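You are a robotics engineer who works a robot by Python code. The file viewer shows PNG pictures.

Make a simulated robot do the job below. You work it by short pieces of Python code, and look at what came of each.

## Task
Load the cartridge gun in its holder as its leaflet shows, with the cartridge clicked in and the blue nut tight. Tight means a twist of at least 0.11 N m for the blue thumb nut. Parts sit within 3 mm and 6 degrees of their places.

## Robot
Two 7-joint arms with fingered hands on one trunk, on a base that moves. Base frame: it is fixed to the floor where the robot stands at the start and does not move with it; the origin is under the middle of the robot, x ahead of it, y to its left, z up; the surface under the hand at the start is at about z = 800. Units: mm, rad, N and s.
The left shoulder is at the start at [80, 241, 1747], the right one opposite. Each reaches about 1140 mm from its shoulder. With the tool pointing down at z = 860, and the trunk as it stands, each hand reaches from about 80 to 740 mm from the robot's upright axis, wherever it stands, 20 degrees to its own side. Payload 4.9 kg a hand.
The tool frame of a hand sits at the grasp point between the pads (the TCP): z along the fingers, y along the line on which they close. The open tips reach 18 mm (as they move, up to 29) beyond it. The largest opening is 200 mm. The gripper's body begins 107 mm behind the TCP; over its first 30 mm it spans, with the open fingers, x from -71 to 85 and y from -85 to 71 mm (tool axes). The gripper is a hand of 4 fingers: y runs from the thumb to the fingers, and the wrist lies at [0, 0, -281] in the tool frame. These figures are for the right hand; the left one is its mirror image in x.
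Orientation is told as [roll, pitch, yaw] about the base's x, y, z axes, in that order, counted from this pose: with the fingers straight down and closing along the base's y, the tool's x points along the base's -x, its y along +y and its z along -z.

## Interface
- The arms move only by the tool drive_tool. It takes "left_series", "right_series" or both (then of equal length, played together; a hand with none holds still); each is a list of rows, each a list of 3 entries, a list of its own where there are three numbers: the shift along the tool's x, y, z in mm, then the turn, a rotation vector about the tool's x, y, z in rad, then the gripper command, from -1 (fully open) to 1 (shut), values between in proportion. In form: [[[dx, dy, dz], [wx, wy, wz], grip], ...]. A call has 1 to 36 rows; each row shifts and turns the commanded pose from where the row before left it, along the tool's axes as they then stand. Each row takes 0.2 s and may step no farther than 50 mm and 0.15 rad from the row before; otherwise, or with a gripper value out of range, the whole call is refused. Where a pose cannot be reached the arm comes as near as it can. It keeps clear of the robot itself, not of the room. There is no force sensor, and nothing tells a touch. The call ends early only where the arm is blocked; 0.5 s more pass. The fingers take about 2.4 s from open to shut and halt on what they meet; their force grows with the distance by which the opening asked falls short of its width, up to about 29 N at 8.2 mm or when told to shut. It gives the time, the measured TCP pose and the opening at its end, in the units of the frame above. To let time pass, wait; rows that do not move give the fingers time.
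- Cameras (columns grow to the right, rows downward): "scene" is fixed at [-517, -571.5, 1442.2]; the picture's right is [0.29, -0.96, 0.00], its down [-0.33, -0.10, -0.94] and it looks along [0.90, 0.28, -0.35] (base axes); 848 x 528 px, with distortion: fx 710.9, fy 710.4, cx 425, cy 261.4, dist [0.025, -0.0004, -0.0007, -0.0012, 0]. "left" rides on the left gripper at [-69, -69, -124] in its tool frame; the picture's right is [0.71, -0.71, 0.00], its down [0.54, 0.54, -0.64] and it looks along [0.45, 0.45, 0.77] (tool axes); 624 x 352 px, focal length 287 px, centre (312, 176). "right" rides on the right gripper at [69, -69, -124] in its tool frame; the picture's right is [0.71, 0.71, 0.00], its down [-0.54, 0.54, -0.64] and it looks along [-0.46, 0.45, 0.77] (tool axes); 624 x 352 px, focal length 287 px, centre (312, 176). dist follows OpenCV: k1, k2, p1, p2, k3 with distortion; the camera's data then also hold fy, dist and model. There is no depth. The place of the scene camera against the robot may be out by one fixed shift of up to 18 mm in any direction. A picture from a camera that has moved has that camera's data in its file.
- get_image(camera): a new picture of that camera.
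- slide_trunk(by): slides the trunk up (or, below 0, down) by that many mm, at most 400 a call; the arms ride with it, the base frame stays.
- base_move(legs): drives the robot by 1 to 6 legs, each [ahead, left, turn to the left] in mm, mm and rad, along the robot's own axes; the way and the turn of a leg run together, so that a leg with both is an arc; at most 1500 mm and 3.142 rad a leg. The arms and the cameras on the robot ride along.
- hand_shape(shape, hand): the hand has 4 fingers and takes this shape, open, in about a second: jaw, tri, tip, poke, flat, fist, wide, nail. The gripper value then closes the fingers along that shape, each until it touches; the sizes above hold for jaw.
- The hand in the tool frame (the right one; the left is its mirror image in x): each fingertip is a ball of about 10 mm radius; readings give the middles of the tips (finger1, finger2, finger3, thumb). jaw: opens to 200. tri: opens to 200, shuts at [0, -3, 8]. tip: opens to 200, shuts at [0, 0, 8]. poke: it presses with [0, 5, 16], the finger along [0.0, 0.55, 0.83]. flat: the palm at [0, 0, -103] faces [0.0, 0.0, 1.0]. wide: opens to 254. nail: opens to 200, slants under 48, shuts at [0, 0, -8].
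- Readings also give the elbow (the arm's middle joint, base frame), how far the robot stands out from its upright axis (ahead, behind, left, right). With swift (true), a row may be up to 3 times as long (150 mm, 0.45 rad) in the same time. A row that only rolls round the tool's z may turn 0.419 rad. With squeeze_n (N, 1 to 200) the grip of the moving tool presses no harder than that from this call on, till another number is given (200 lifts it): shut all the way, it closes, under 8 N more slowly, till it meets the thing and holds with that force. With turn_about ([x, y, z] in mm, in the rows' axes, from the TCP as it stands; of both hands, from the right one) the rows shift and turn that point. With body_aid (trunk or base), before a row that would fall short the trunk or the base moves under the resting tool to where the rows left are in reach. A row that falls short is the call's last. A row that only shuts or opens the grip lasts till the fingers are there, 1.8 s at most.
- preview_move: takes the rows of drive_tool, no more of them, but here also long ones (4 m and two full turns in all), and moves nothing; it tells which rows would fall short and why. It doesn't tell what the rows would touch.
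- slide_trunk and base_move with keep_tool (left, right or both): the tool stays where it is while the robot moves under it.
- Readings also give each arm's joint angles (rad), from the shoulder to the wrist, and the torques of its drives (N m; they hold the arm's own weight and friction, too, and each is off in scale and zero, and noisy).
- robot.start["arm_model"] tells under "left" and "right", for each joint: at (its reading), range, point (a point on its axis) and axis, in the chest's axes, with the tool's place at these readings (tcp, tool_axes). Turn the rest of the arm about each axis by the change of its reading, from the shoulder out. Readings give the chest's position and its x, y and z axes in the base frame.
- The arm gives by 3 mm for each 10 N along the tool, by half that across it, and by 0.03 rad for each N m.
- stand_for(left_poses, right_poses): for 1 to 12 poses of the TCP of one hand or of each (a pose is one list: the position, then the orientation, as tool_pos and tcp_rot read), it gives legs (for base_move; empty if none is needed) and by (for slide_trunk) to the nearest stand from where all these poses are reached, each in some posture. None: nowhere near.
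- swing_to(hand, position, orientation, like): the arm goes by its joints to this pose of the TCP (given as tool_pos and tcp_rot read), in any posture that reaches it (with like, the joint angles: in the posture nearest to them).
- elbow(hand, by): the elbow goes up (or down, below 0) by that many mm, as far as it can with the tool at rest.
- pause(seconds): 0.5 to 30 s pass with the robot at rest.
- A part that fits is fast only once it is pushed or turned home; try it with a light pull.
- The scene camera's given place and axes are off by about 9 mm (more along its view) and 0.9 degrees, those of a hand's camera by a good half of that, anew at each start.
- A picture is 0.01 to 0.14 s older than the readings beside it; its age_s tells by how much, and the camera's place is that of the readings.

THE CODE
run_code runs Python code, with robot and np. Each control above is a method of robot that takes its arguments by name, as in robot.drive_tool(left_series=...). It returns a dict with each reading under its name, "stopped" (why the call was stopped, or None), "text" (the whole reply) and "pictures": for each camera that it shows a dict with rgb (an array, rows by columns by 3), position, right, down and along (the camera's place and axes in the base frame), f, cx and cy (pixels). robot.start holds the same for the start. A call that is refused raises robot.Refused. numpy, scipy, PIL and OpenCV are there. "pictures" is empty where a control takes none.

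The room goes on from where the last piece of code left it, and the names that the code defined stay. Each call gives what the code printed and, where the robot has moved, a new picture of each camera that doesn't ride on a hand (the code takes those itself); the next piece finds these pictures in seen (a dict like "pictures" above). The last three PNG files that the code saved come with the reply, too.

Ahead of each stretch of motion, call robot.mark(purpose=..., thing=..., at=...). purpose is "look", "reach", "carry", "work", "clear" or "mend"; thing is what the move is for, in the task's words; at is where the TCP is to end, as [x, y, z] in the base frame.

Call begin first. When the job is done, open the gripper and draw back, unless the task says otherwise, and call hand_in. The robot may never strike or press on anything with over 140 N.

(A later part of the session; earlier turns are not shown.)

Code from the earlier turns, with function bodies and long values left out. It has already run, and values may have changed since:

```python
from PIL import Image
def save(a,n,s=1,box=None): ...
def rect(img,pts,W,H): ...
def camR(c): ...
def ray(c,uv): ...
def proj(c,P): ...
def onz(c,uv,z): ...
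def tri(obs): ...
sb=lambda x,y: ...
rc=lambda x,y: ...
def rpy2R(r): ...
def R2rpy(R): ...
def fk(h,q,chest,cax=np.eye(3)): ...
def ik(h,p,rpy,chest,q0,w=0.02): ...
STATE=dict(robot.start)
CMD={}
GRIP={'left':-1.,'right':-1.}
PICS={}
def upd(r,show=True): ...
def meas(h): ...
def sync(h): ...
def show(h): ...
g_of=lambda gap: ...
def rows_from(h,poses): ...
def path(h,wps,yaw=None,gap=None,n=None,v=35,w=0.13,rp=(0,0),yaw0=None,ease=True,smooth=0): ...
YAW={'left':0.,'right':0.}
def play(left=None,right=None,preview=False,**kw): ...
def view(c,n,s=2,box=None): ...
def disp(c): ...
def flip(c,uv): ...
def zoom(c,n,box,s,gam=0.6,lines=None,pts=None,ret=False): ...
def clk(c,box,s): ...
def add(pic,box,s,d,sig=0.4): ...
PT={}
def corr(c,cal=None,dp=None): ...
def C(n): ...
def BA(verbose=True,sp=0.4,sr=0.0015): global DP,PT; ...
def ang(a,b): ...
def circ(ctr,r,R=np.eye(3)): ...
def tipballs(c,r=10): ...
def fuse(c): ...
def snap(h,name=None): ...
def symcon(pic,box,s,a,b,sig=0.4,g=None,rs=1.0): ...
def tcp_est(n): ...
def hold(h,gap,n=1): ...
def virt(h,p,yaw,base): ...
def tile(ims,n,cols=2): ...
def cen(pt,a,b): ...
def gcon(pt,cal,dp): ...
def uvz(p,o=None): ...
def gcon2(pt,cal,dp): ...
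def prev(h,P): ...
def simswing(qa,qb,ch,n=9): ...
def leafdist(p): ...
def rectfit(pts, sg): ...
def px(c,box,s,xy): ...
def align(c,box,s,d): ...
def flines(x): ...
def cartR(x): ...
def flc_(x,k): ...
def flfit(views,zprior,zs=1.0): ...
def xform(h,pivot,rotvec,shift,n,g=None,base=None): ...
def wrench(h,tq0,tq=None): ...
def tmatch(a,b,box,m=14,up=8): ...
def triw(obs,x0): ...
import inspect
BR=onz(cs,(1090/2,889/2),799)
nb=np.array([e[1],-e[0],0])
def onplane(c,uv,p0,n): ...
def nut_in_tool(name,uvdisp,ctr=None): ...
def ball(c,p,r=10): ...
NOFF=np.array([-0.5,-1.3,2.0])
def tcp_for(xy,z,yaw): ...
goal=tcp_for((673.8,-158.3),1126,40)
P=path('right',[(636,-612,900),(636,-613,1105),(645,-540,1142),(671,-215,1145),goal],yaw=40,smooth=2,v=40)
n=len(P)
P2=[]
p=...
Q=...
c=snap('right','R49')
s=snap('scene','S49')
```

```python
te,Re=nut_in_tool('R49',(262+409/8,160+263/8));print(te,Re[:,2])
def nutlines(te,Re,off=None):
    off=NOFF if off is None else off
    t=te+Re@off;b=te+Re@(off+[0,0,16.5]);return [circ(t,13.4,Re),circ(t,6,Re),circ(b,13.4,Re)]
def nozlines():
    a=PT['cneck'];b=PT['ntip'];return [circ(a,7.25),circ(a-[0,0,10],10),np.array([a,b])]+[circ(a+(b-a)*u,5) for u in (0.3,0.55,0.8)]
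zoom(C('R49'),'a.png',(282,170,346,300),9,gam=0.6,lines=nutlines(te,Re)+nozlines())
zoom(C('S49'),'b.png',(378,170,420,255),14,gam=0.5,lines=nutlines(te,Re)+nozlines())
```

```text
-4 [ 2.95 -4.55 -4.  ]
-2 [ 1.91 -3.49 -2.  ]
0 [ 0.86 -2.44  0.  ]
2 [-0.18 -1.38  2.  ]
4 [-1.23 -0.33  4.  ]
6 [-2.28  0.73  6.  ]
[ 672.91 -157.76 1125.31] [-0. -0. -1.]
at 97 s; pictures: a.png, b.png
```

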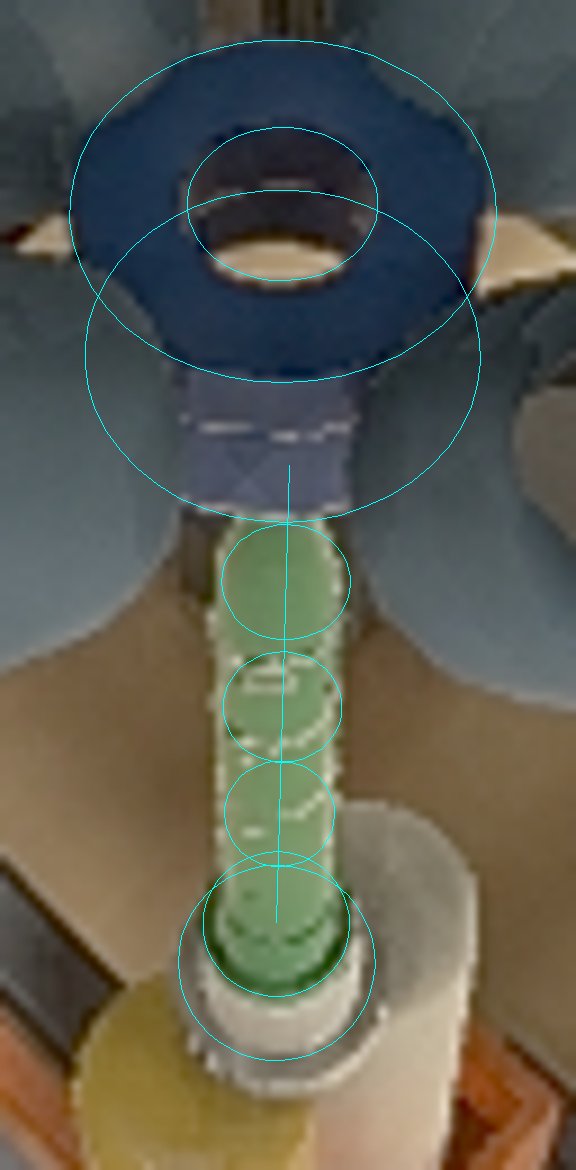

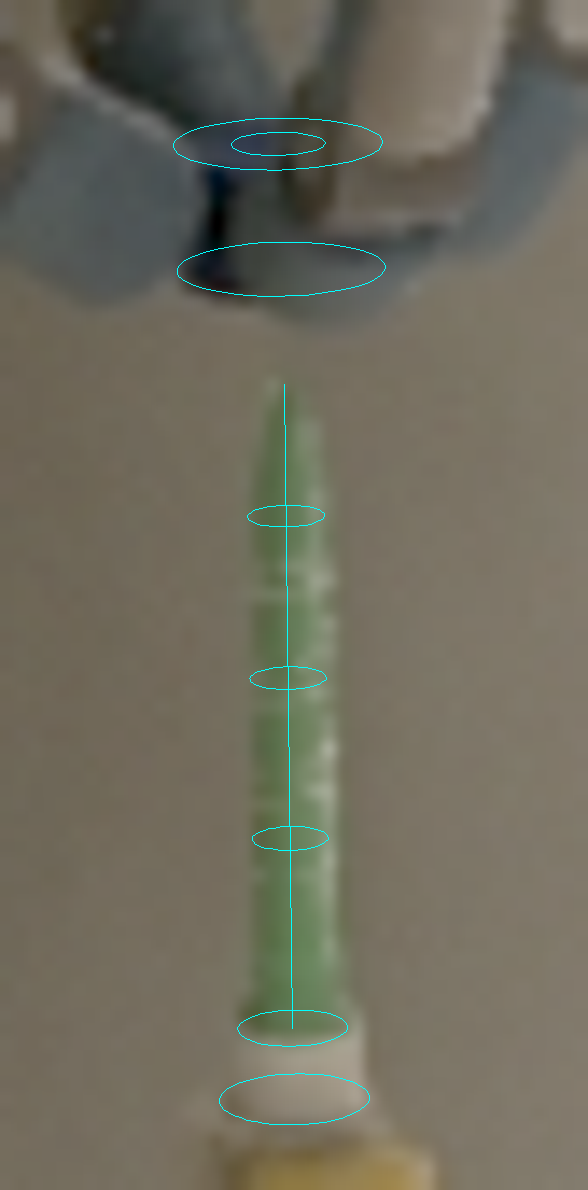

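```python
TQ0=np.array(STATE['right_joint torques'])
p,R=CMD['right']
r=play(right=path('right',[(p[0]-0.2,p[1]+0.4,1052)],n=9))
print(wrench('right',TQ0))
c=snap('right','R50');s=snap('scene','S50');l=snap('left','L50')
te,Re=tcp_est('R50');print(te)
zoom(c,'a.png',(272,140,356,270),8,gam=0.55)
zoom(s,'b.png',(365,185,435,275),12,gam=0.6)
zoom(l,'c.png',(268,0,368,90),10,gam=0.6)
```

```text
right t 99.9 pos [672.3, -156.7, 1050.9] rot [-0.001, 0.003, 0.695] gap 38.1 
  tips [[19.8, -0.1, 3.3], [-0.2, 19.3, 3.3], [-20.9, 0.4, 4.3], [-0.6, -22.2, 4.8]] 
  q [-1.005, 0.848, 1.412, 1.667, -0.85, -1.751, -2.8] tq [-0.33, 26.03, -10.72, 10.21, 0.04, -0.07, 0.03] elbow [297.5, 24.0, 1287.0] chest [6.1, 1.0, 1577.1]
  cmd [ 672.38 -157.23 1052.  ] [0.0, 0.0, 0.6981]
[-6.88 -0.57  0.03  0.25 -1.93  0.01]
[ 672.04 -157.16 1050.51]
at 100 s; pictures: scene, a.png, b.png, c.png
```

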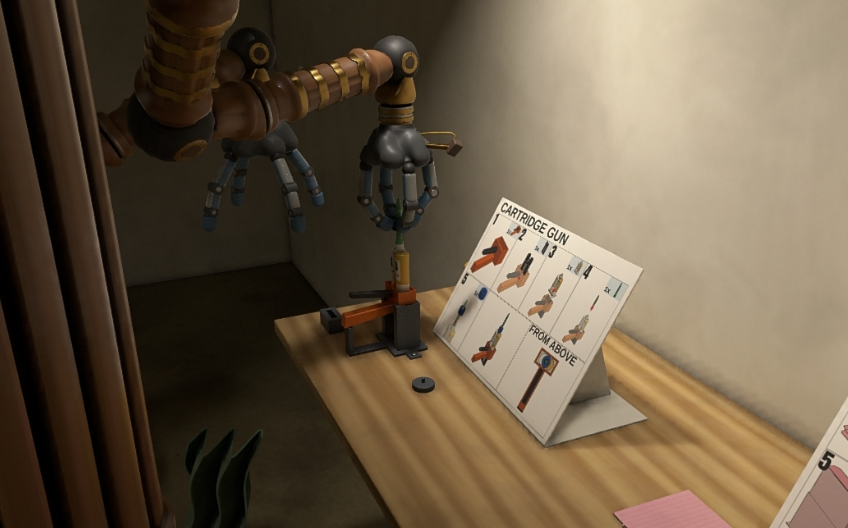

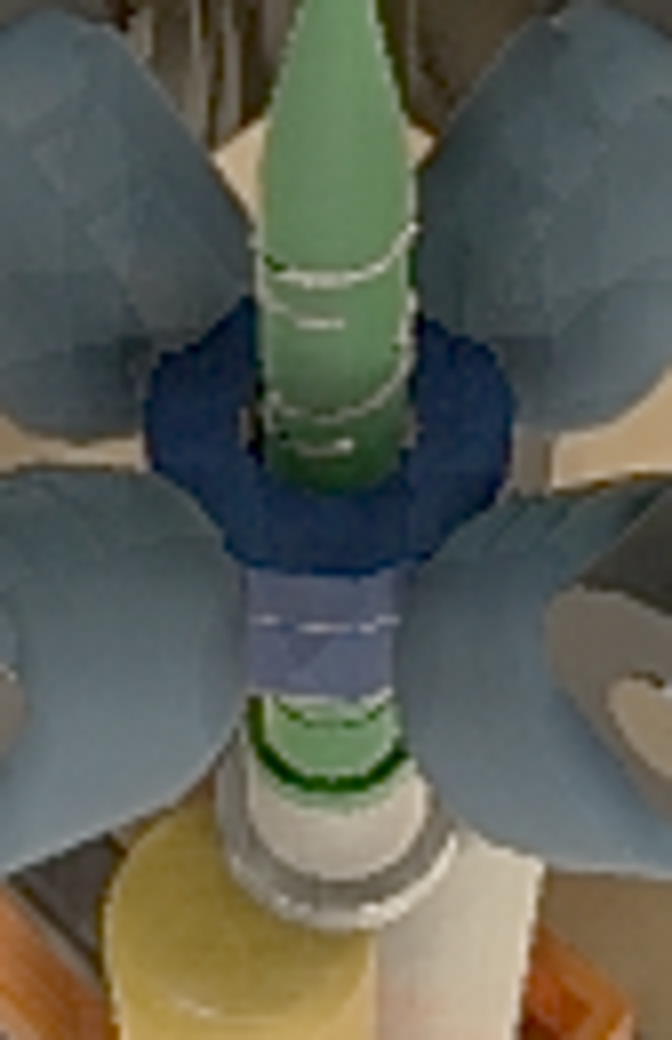

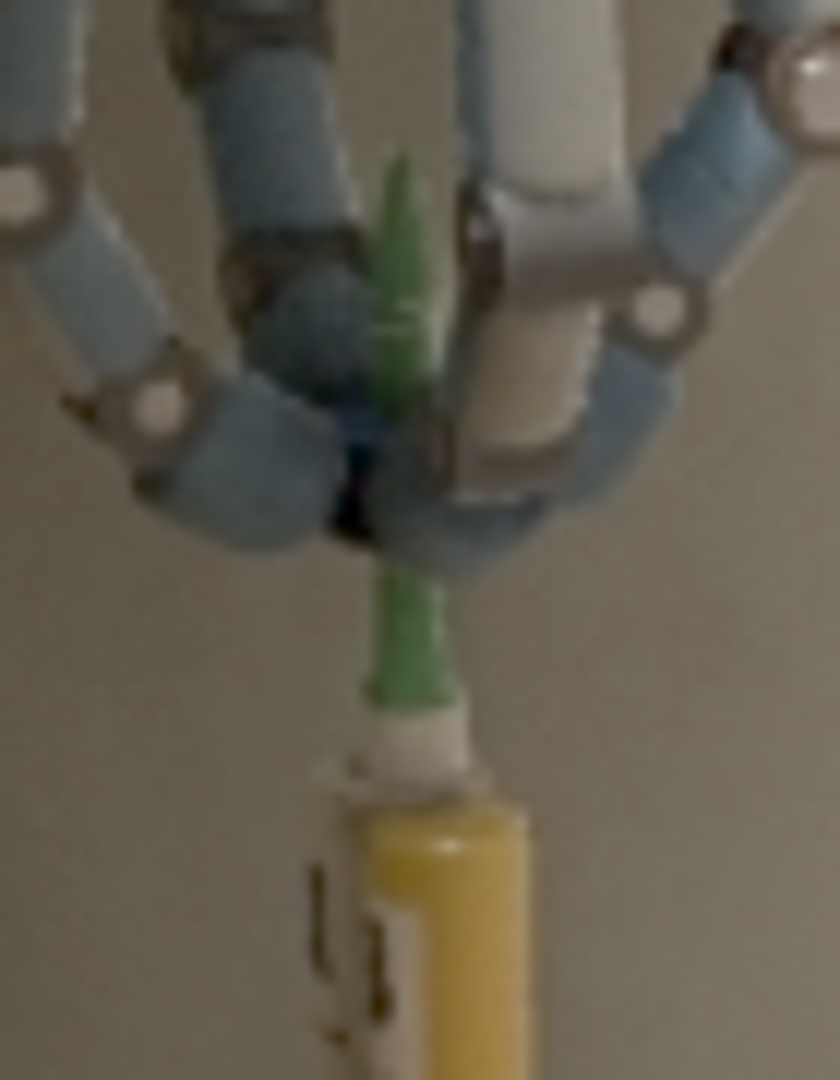

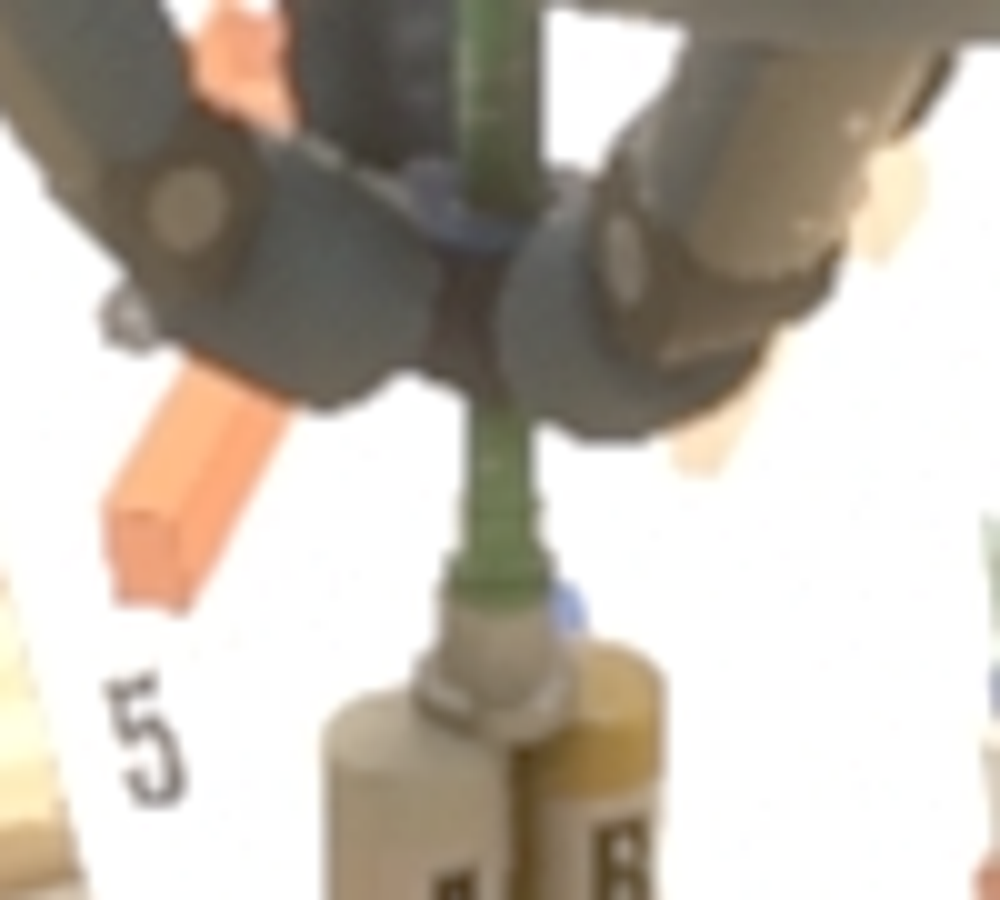

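```python
NOFF=np.array([-0.2,-1.4,2.0])
def nozlines():
    a=PT['cneck'];b=PT['ntip'];return [circ(a,7.25),circ(a-[0,0,10],7.25),circ(a-[0,0,10],10.5),np.array([a,b])]
zoom(C('R50'),'a.png',(282,160,346,265),10,gam=0.55,lines=nutlines(te,Re)+nozlines())
zoom(C('R49'),'b.png',(292,255,334,300),16,gam=0.7,lines=nozlines())
zoom(C('R50'),'c.png',(292,220,334,265),16,gam=0.7,lines=nozlines())
```

```text
at 100 s; pictures: a.png, b.png, c.png
```

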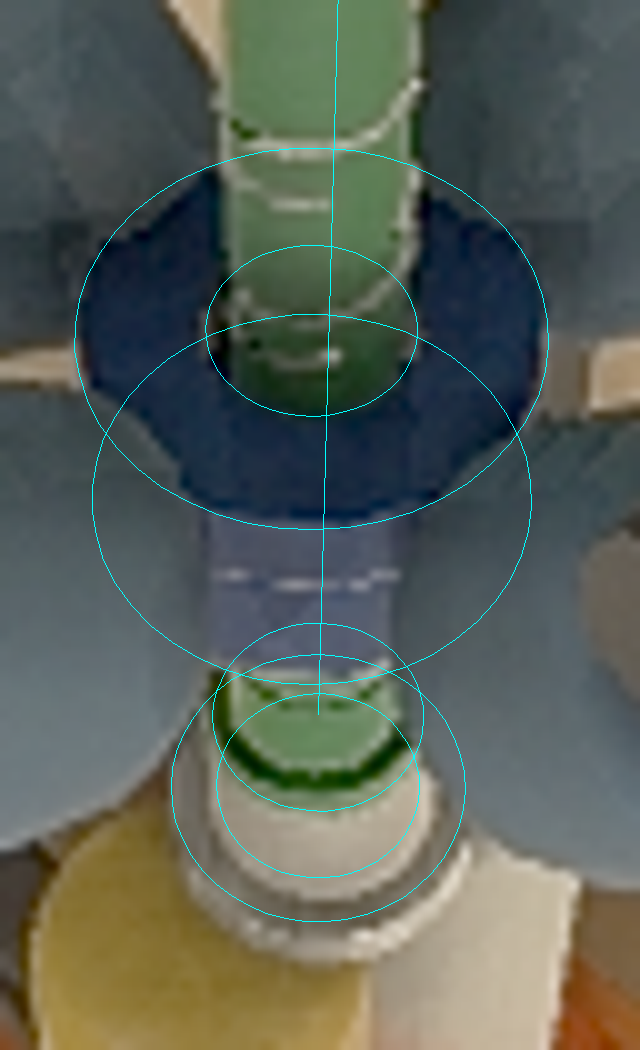

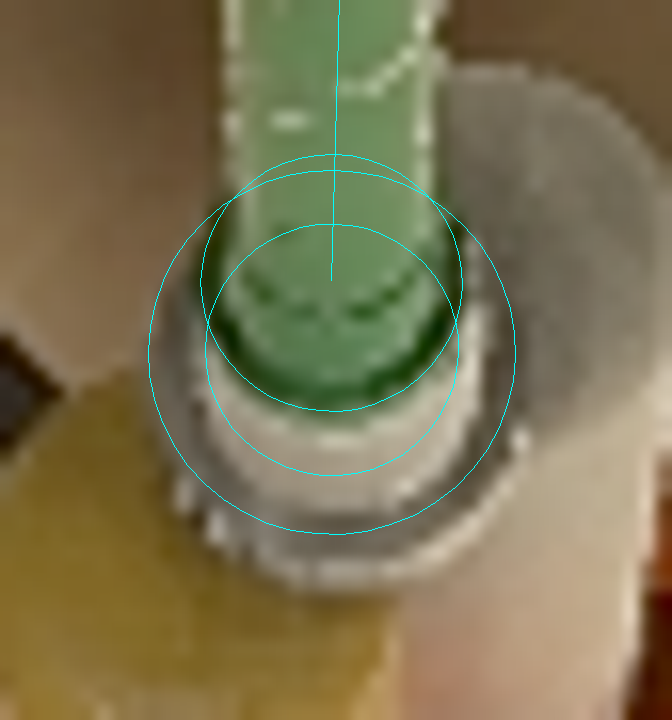

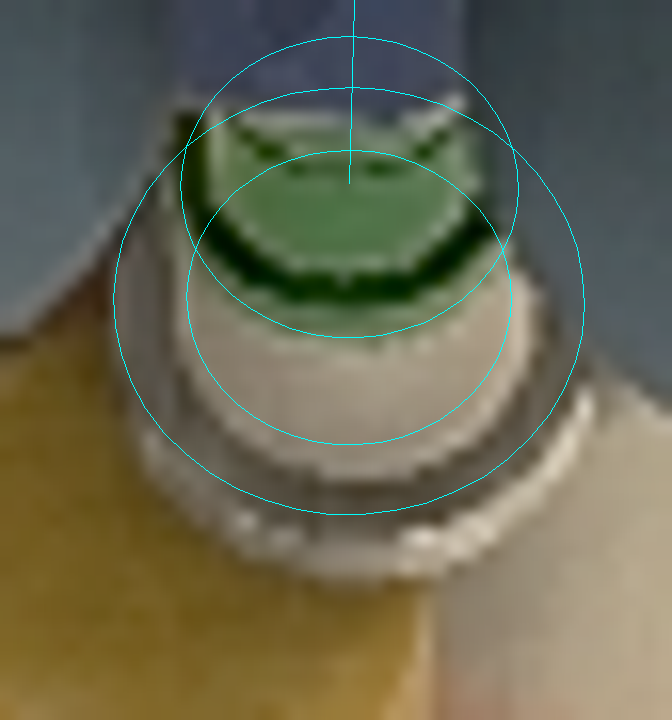

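```python
TQ0=np.array(STATE['right_joint torques'])
p,R=CMD['right']
r=play(right=path('right',[(p[0]+0.8,p[1]+0.1,1036),(p[0]+0.8,p[1]+0.1,1021)],n=7))
print(wrench('right',TQ0))
def look(k,ret=False):
    c=snap('right','R%d'%k);s=snap('scene','S%d'%k);l=snap('left','L%d'%k)
    print('te',tcp_est('R%d'%k)[0])
    zoom(c,'a.png',(272,150,356,260),9,gam=0.55)
    zoom(s,'b.png',(365,205,435,305),11,gam=0.6)
    zoom(l,'c.png',(268,15,368,105),10,gam=0.7)
look(51)
```

```text
right t 101.6 pos [672.3, -158.5, 1022.3] rot [0.001, 0.001, 0.696] gap 37.4 
  tips [[19.8, -0.1, 3.3], [0.7, 19.3, 3.3], [-20.9, 0.4, 4.3], [0.4, -22.5, 4.8]] 
  q [-1.002, 0.817, 1.426, 1.623, -0.813, -1.709, -2.773] tq [-0.04, 23.11, -8.44, 8.88, -0.24, -0.08, -0.02] elbow [291.7, 14.8, 1275.8] chest [6.4, 1.0, 1577.3]
  cmd [ 673.18 -157.13 1021.  ] [0.0, 0.0, 0.6981]
[-1.41 -0.79 -5.85 -0.03 -0.26  0.05]
te [ 672.24 -158.63 1022.78]
at 102 s; pictures: scene, a.png, b.png, c.png
```

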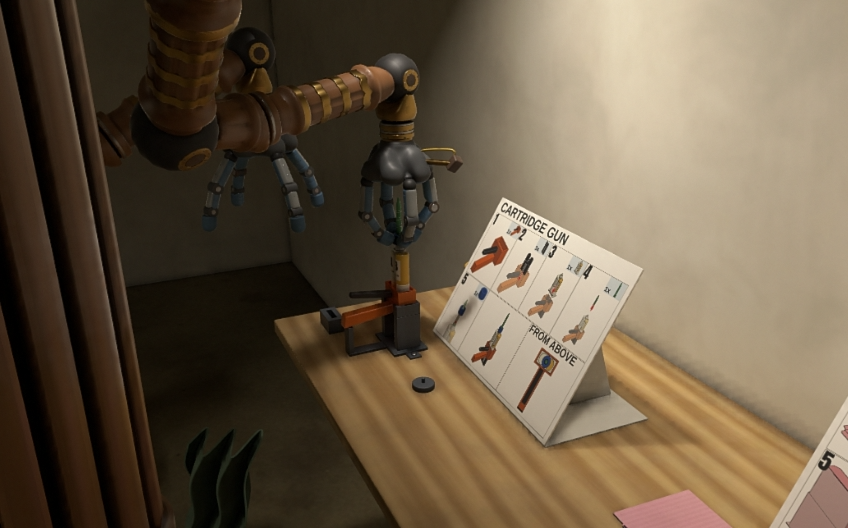

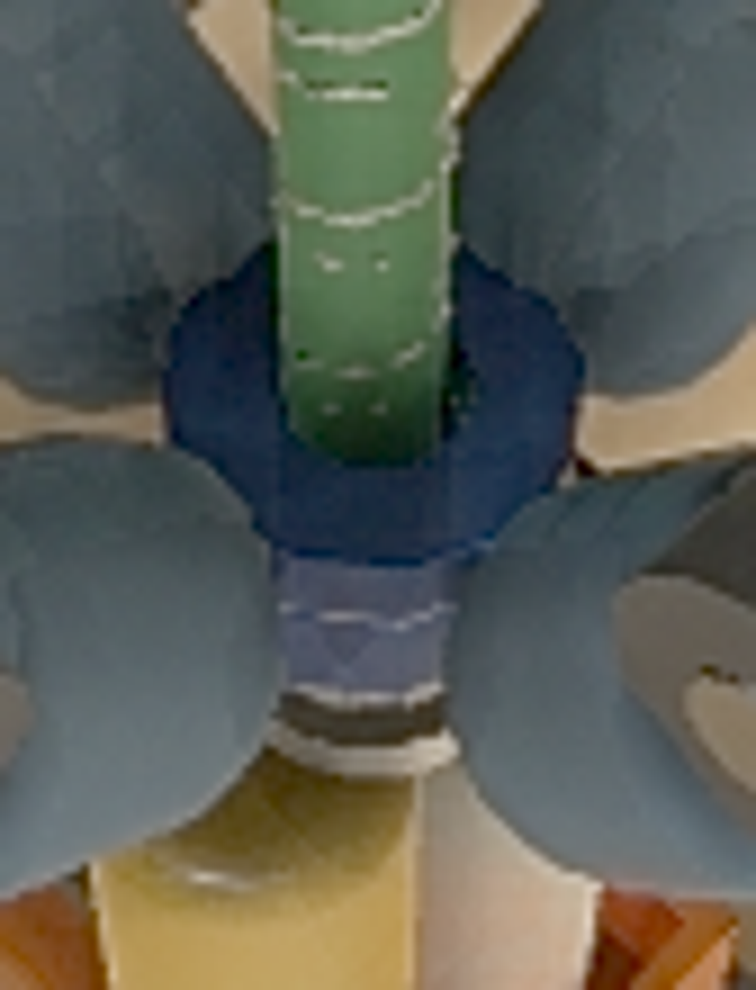

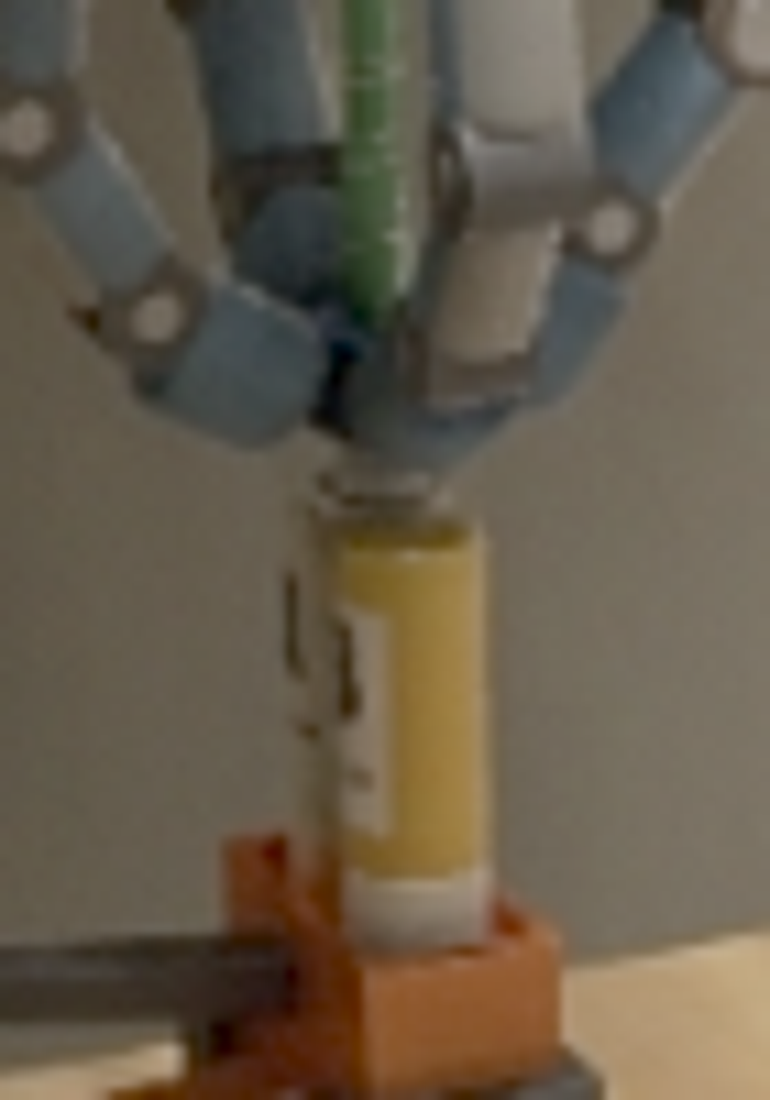

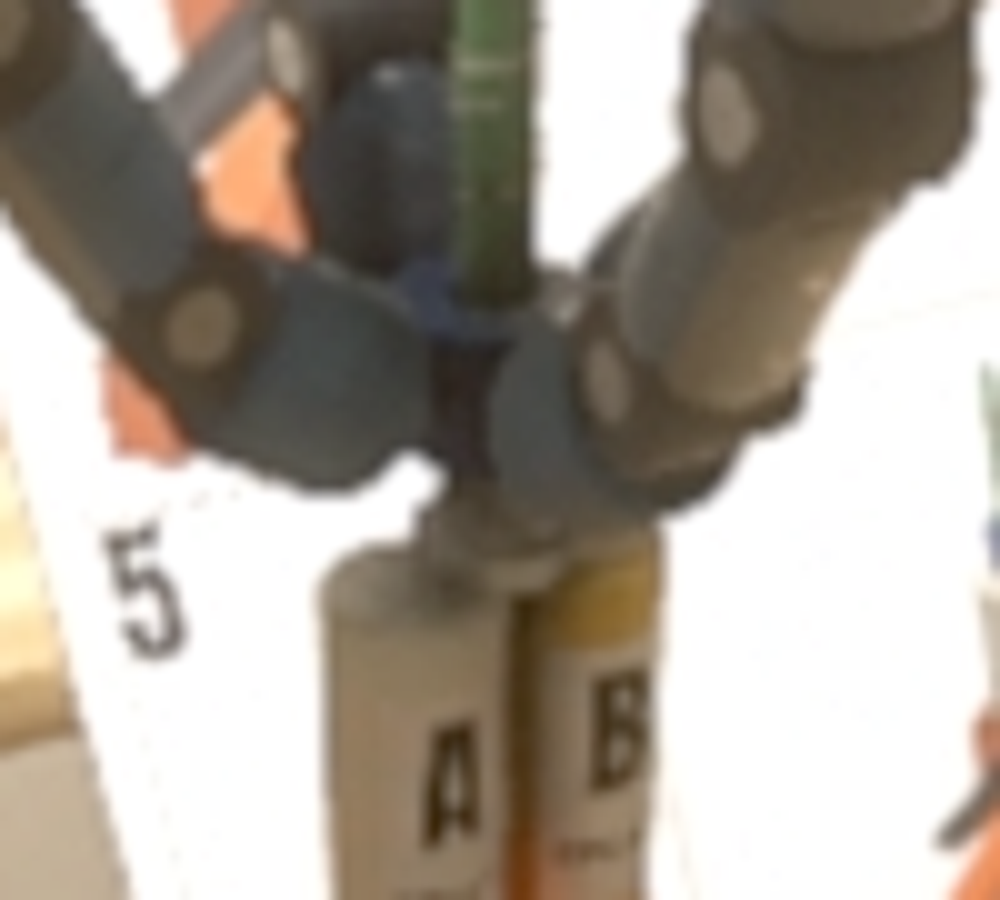

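```python
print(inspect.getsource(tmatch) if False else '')
print('scene hand',tmatch(PICS['S50'],PICS['S51'],(375,105,420,165),20))
print('scene cart',tmatch(PICS['S50'],PICS['S51'],(388,255,412,295),4),'nozzle',tmatch(PICS['S49'],PICS['S51'],(394,196,404,215),4))
print('left cart',tmatch(PICS['L50'],PICS['L51'],(298,80,338,110),4))
for n in ('R50','R51'):
    te,Re=tcp_est(n);print(n,te,proj(C('S51'),te+Re@np.array([0,0,-160.])),PICS[n]['tcp'][0])
te,Re=tcp_est('R51')
def nozlines():
    a=PT['cneck']+[0.4,0,0];b=PT['ntip'];return [circ(a-[0,0,11.5],8),circ(a-[0,0,11.5],10.75),circ(a-[0,0,14.5],10.75)]
zoom(C('R50'),'a.png',(282,160,346,265),10,gam=0.55,lines=nutlines(*tcp_est('R50'))+nozlines())
zoom(C('R51'),'b.png',(282,160,346,265),10,gam=0.55,lines=nutlines(te,Re)+nozlines())
```

```text
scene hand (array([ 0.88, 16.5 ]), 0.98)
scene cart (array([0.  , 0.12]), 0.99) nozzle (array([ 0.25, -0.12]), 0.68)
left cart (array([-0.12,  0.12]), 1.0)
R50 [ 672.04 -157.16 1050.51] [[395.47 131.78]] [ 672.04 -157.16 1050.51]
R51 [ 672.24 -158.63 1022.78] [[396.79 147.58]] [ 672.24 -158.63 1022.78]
at 102 s; pictures: a.png, b.png
```

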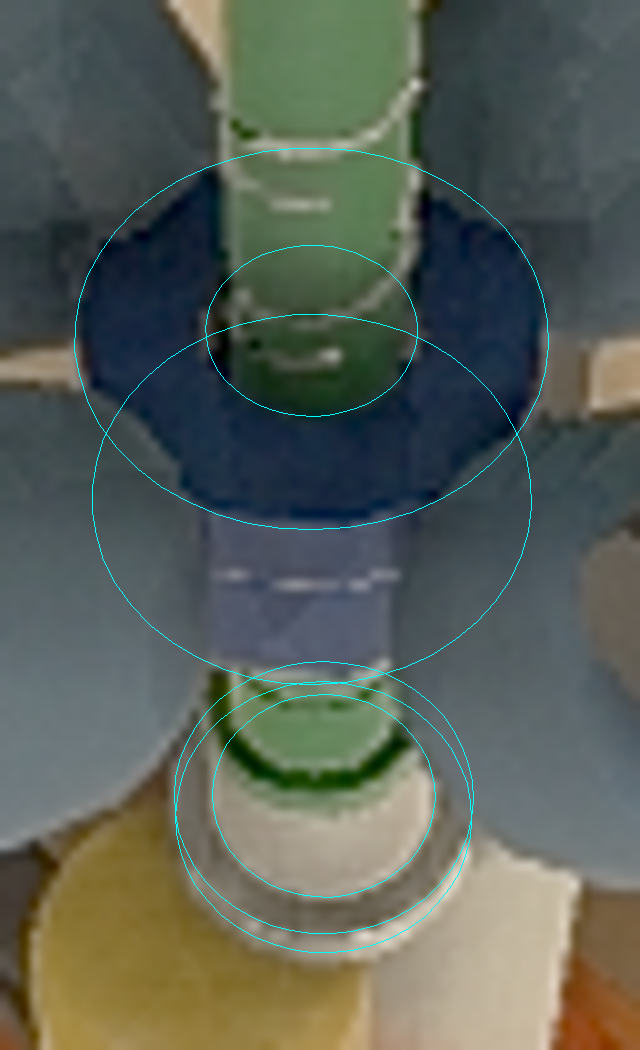

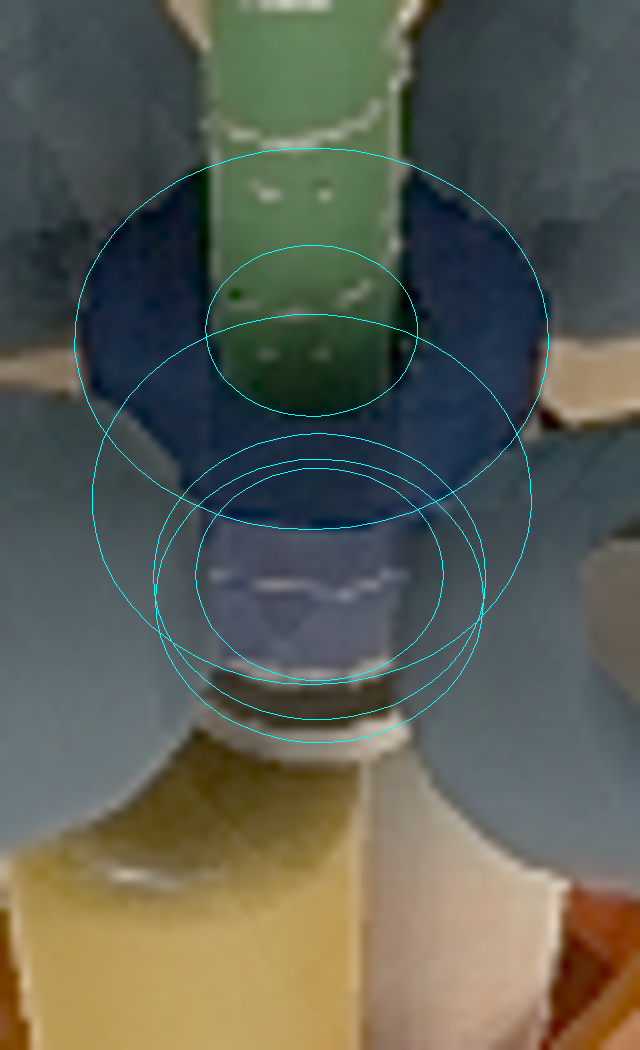

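```python
robot.mark(purpose='work',thing='blue nut',at=[674,-158,1013])
p,R=CMD['right'];AX=p+R@np.array([NOFF[0],NOFF[1],0]);print(AX)
AX=np.array([674.1,-157.9,0.])
def screw(deg,dz,n=None,gap=None):
    p,R=CMD['right'];y0=YAW['right'];n=n or int(np.ceil(abs(np.radians(deg))/0.145))
    o0=(p+R@np.array([NOFF[0],NOFF[1],0]))[:2];out=[]
    g=GRIP['right'] if gap is None else g_of(gap)
    for i in range(1,n+1):
        u=i/n;y=y0-deg*u;xy=o0+(AX[:2]-o0)*min(1,i/3)
        out.append((tcp_for(xy,p[2]+dz*u,y),rpy2R([0,0,np.radians(y)]),g))
    return out
TQF=TQ0.copy()  # free reading at z=1052
r=play(right=screw(90,-1.2))
print(wrench('right',TQF))
look(52)
print('left hand',tmatch(PICS['L51'],PICS['L52'],(282,38,350,62),8),'left cart',tmatch(PICS['L51'],PICS['L52'],(298,80,338,110),4))
print('scene hand',tmatch(PICS['S51'],PICS['S52'],(385,75,415,140),8),'gun',tmatch(PICS['S51'],PICS['S52'],(338,305,385,330),4))
```

```text
[ 674.23 -158.07 1021.  ]
right t 104.3 pos [674.7, -157.6, 1020.7] rot [0.003, -0.002, -0.871] gap 38.3 
  tips [[19.8, -0.1, 3.3], [-0.4, 18.9, 4.1], [-21.6, 1.1, 3.3], [0.4, -22.5, 4.8]] 
  q [-1.007, 1.052, 1.676, 1.62, -1.042, -1.497, -1.36] tq [0.87, 25.73, -10.72, 6.86, -0.51, -0.18, 0.06] elbow [320.7, 64.8, 1351.6] chest [6.9, 1.4, 1576.8]
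  cmd [ 675.04 -156.85 1019.8 ] [0.0, 0.0, -0.8727]
[13.65 -0.08 -4.8  -0.34  4.24 -0.05]
te [ 674.73 -156.94 1020.51]
left hand (array([-0.12,  1.5 ]), 0.93) left cart (array([ 0.25, -0.12]), 0.99)
scene hand (array([-3.38,  1.75]), 0.89) gun (array([-0.12,  0.  ]), 0.96)
at 104 s; pictures: scene, a.png, b.png, c.png
```

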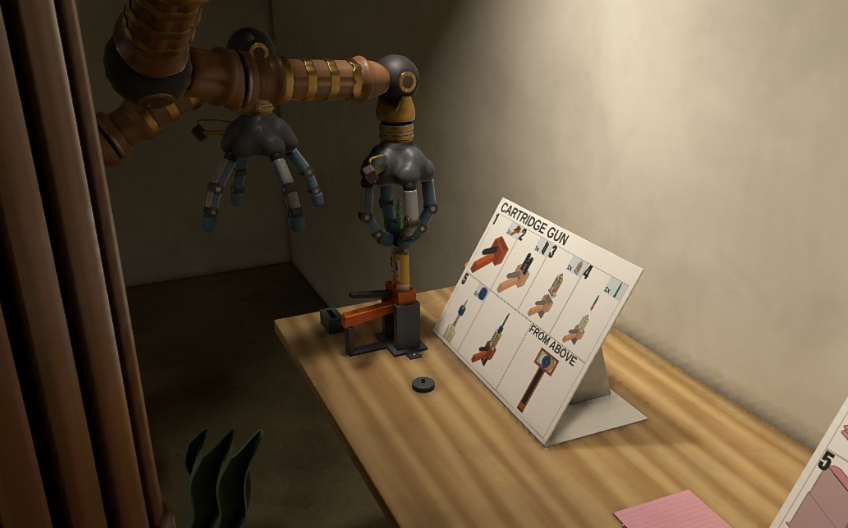

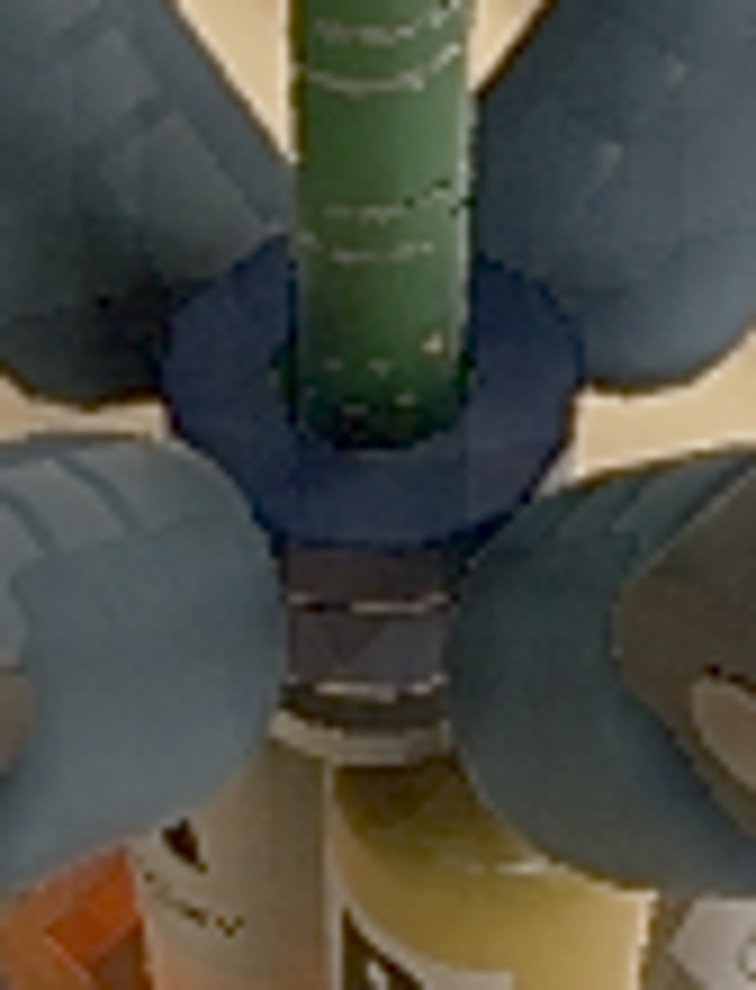

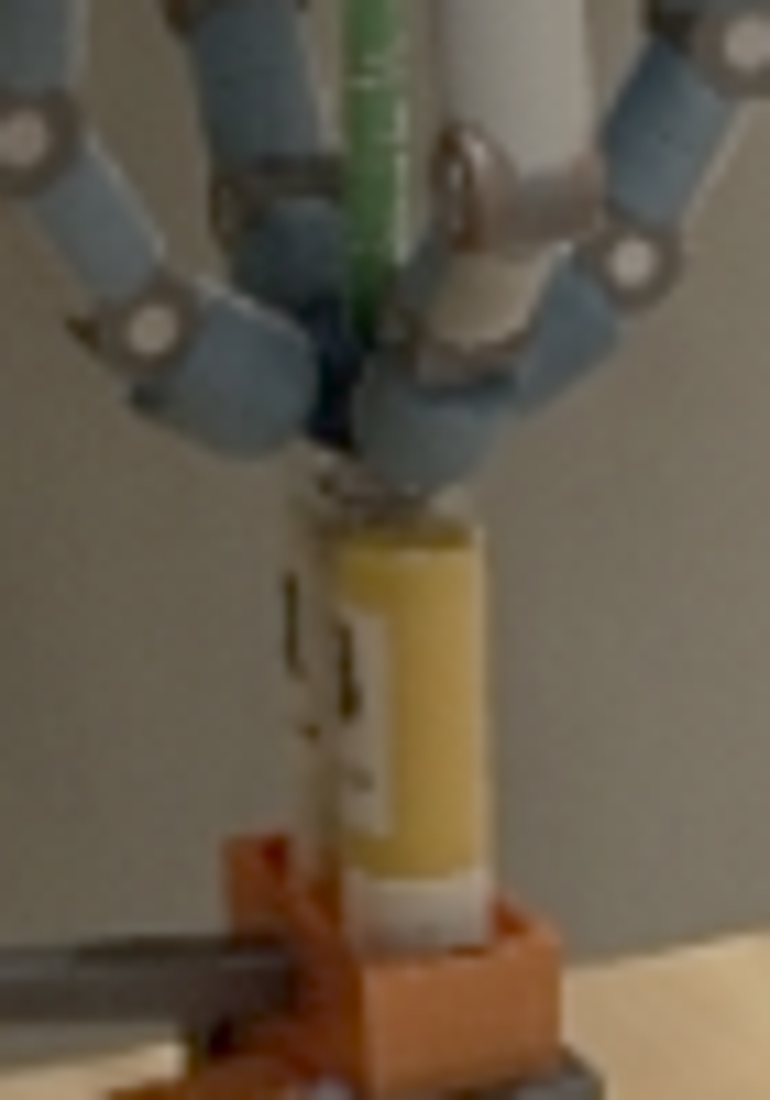

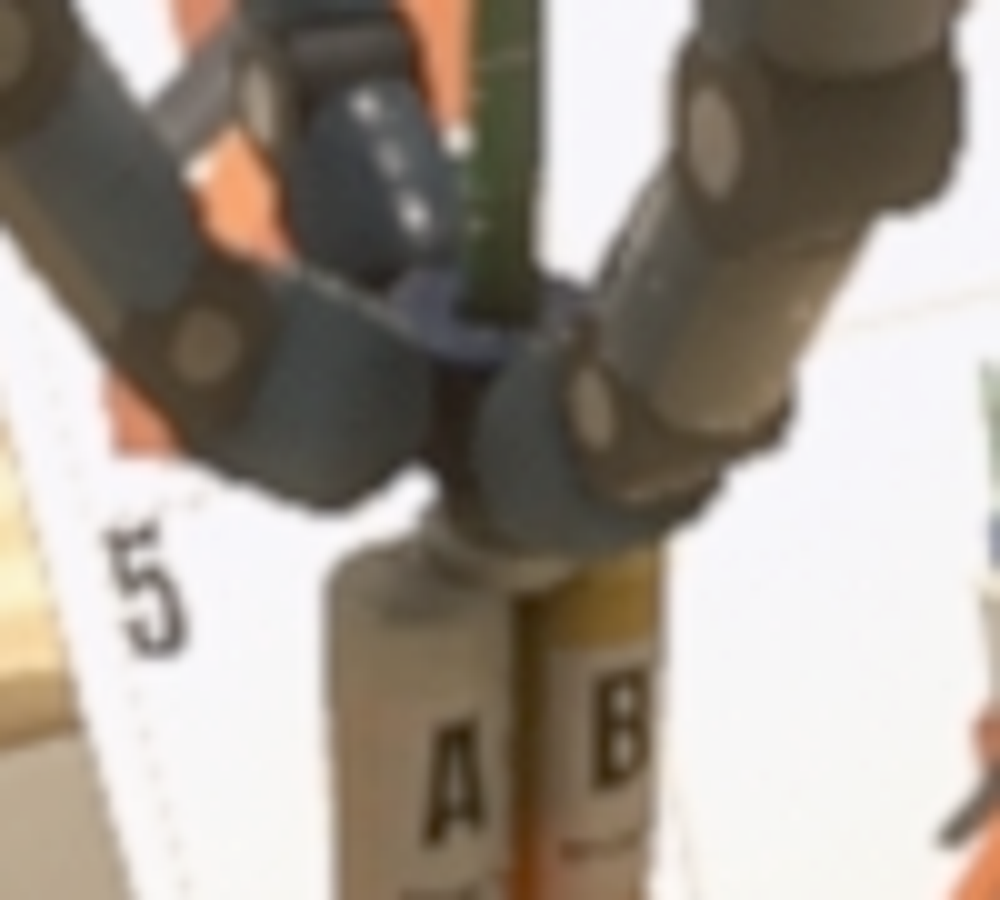

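```python
TQ1=np.array(STATE['right_joint torques'])
r=play(right=screw(180,-3.0))
print(wrench('right',TQF),wrench('right',TQ1))
look(53)
print('left hand',tmatch(PICS['L52'],PICS['L53'],(282,38,350,62),8),'left cart',tmatch(PICS['L51'],PICS['L53'],(298,85,338,110),4))
print('gun',tmatch(PICS['S51'],PICS['S53'],(338,305,385,330),4))
```

```text
right t 109.4 pos [672.1, -159.7, 1019.4] rot [-0.001, 0.002, 2.265] gap 38.6 
  tips [[19.8, -0.1, 3.3], [-0.6, 19.1, 3.0], [-21.5, -0.8, 3.1], [0.4, -22.5, 4.8]] 
  q [-0.92, 1.361, 1.981, 1.621, -1.319, -1.178, 1.649] tq [-0.89, 29.65, -11.37, 2.04, 0.27, -0.24, 0.07] elbow [371.8, 80.0, 1470.0] chest [6.7, 2.8, 1576.3]
  cmd [ 673.16 -158.95 1016.8 ] [0.0, 0.0, 2.2689]
[24.9   5.16 -6.94 -1.08  6.93 -0.07] [11.38  5.11 -1.63 -0.74  2.64 -0.03]
te [ 672.38 -159.95 1018.59]
left hand (array([1.88, 0.5 ]), 0.83) left cart (array([0.75, 0.  ]), 0.99)
gun (array([-0.12,  0.  ]), 0.93)
at 109 s; pictures: scene, a.png, b.png, c.png
```

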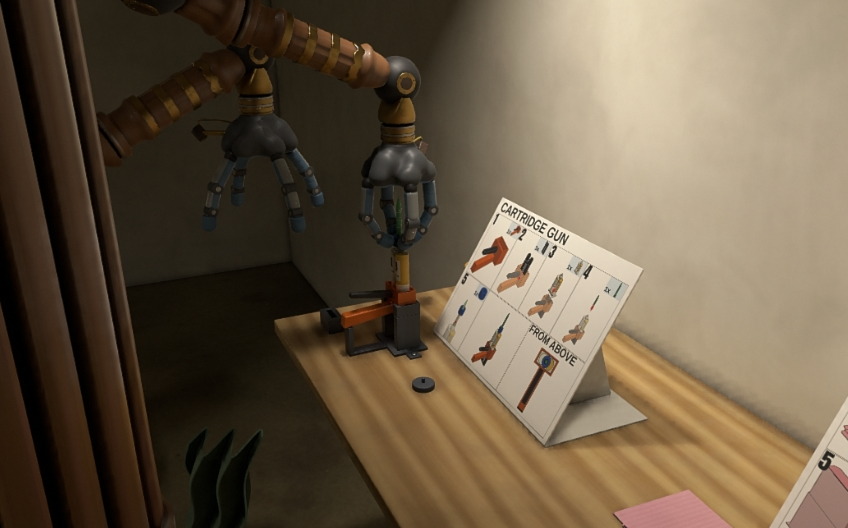

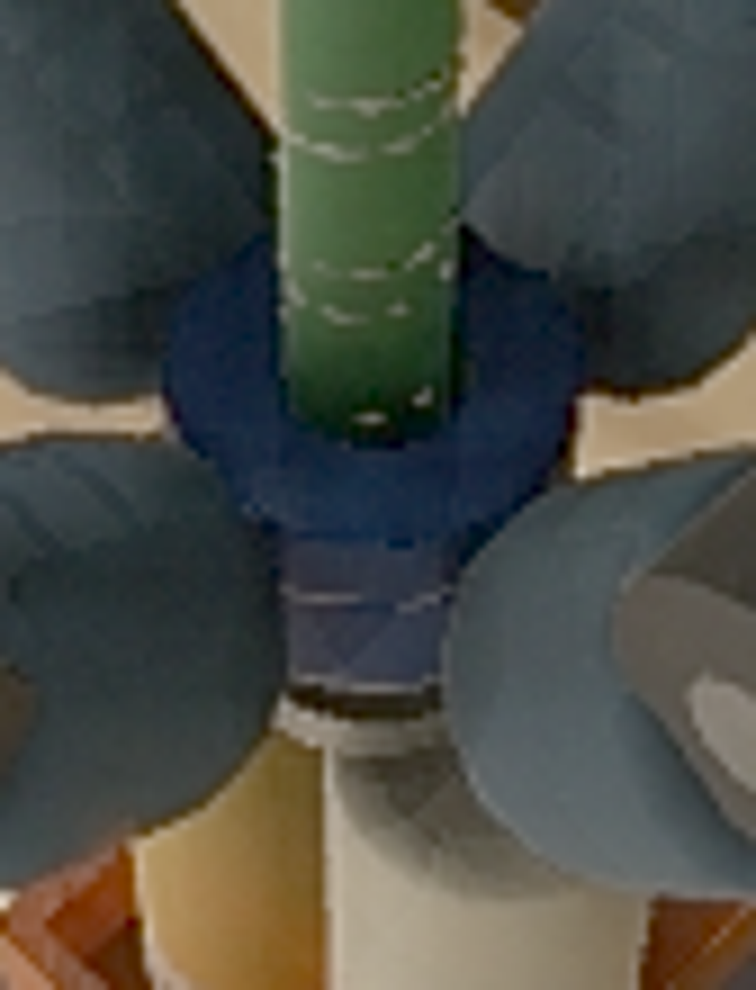

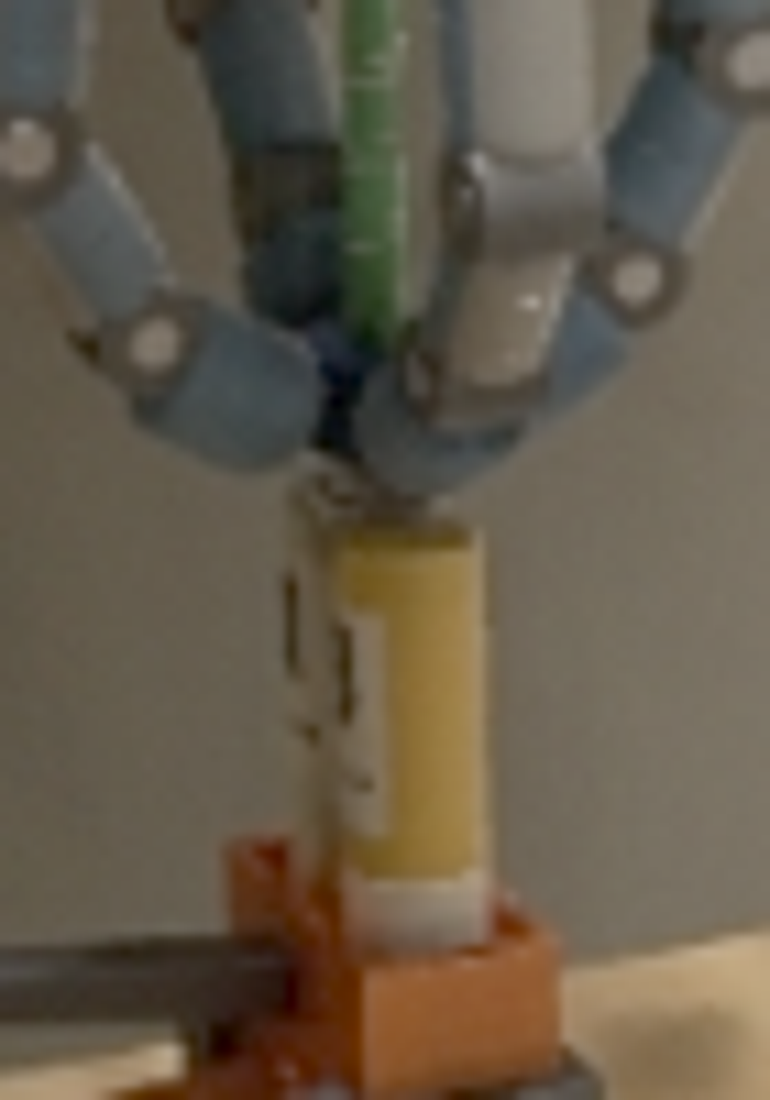

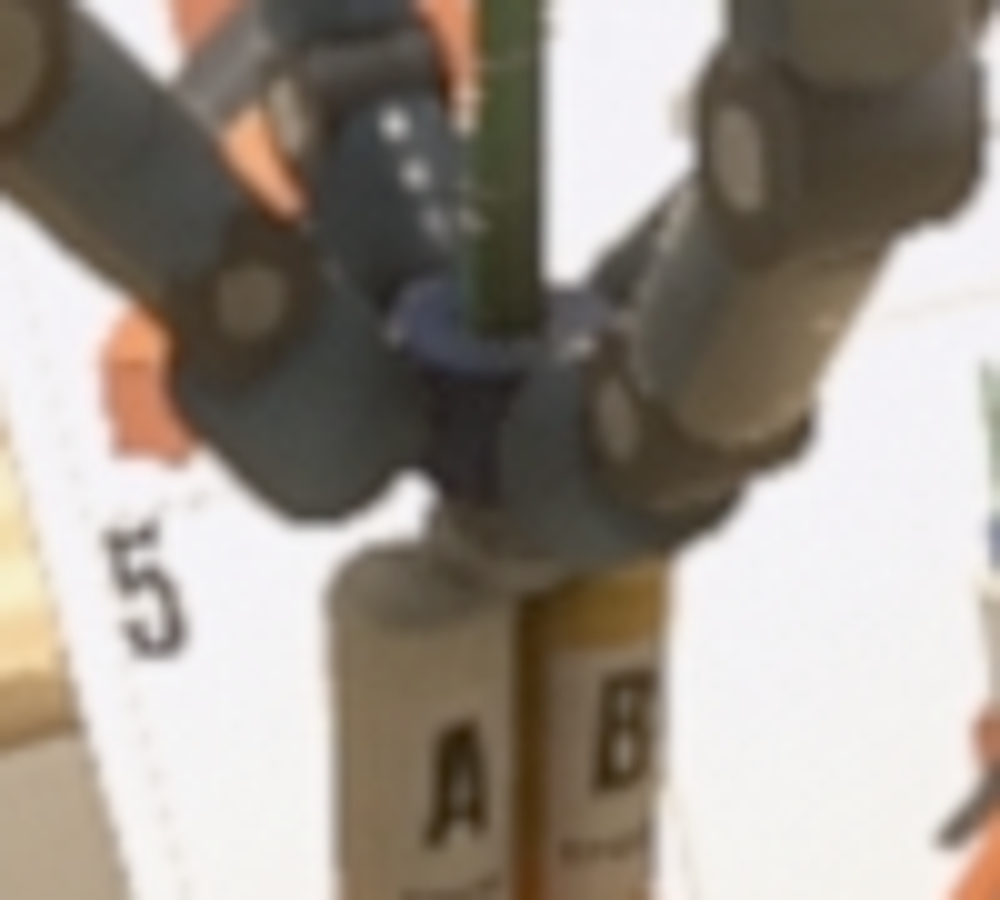

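```python
for i in range(4):
    r=robot.get_image(camera='left')
    print([k for k in r.keys()][:40] if i==0 else '', r.get('right_joint torques'), r.get('right_fingertips'), r.get('t'))
cl=C('L53')
for z in (1010,1015,1020): print(z,flip(PICS['L53'],proj(cl,np.array([673.5,-157.9,z]))))
ims=[]
for k in (51,52,53):
    ims.append(zoom(PICS['L%d'%k],None,(300,32,338,80),14,gam=0.8,ret=True,lines=None))
W=sum(i.width for i in ims);im=Image.new('RGB',(W,ims[0].height));x=0
for i in ims: im.paste(i,(x,0));x+=i.width
im.save('a.png')
```

```text
['stopped', 'text', 'taken', 'pictures'] None None None
 None None None
 None None None
 None None None
1010 [[318.92  54.59]]
1015 [[318.97  50.59]]
1020 [[319.02  46.5 ]]
at 109 s; pictures: a.png
```

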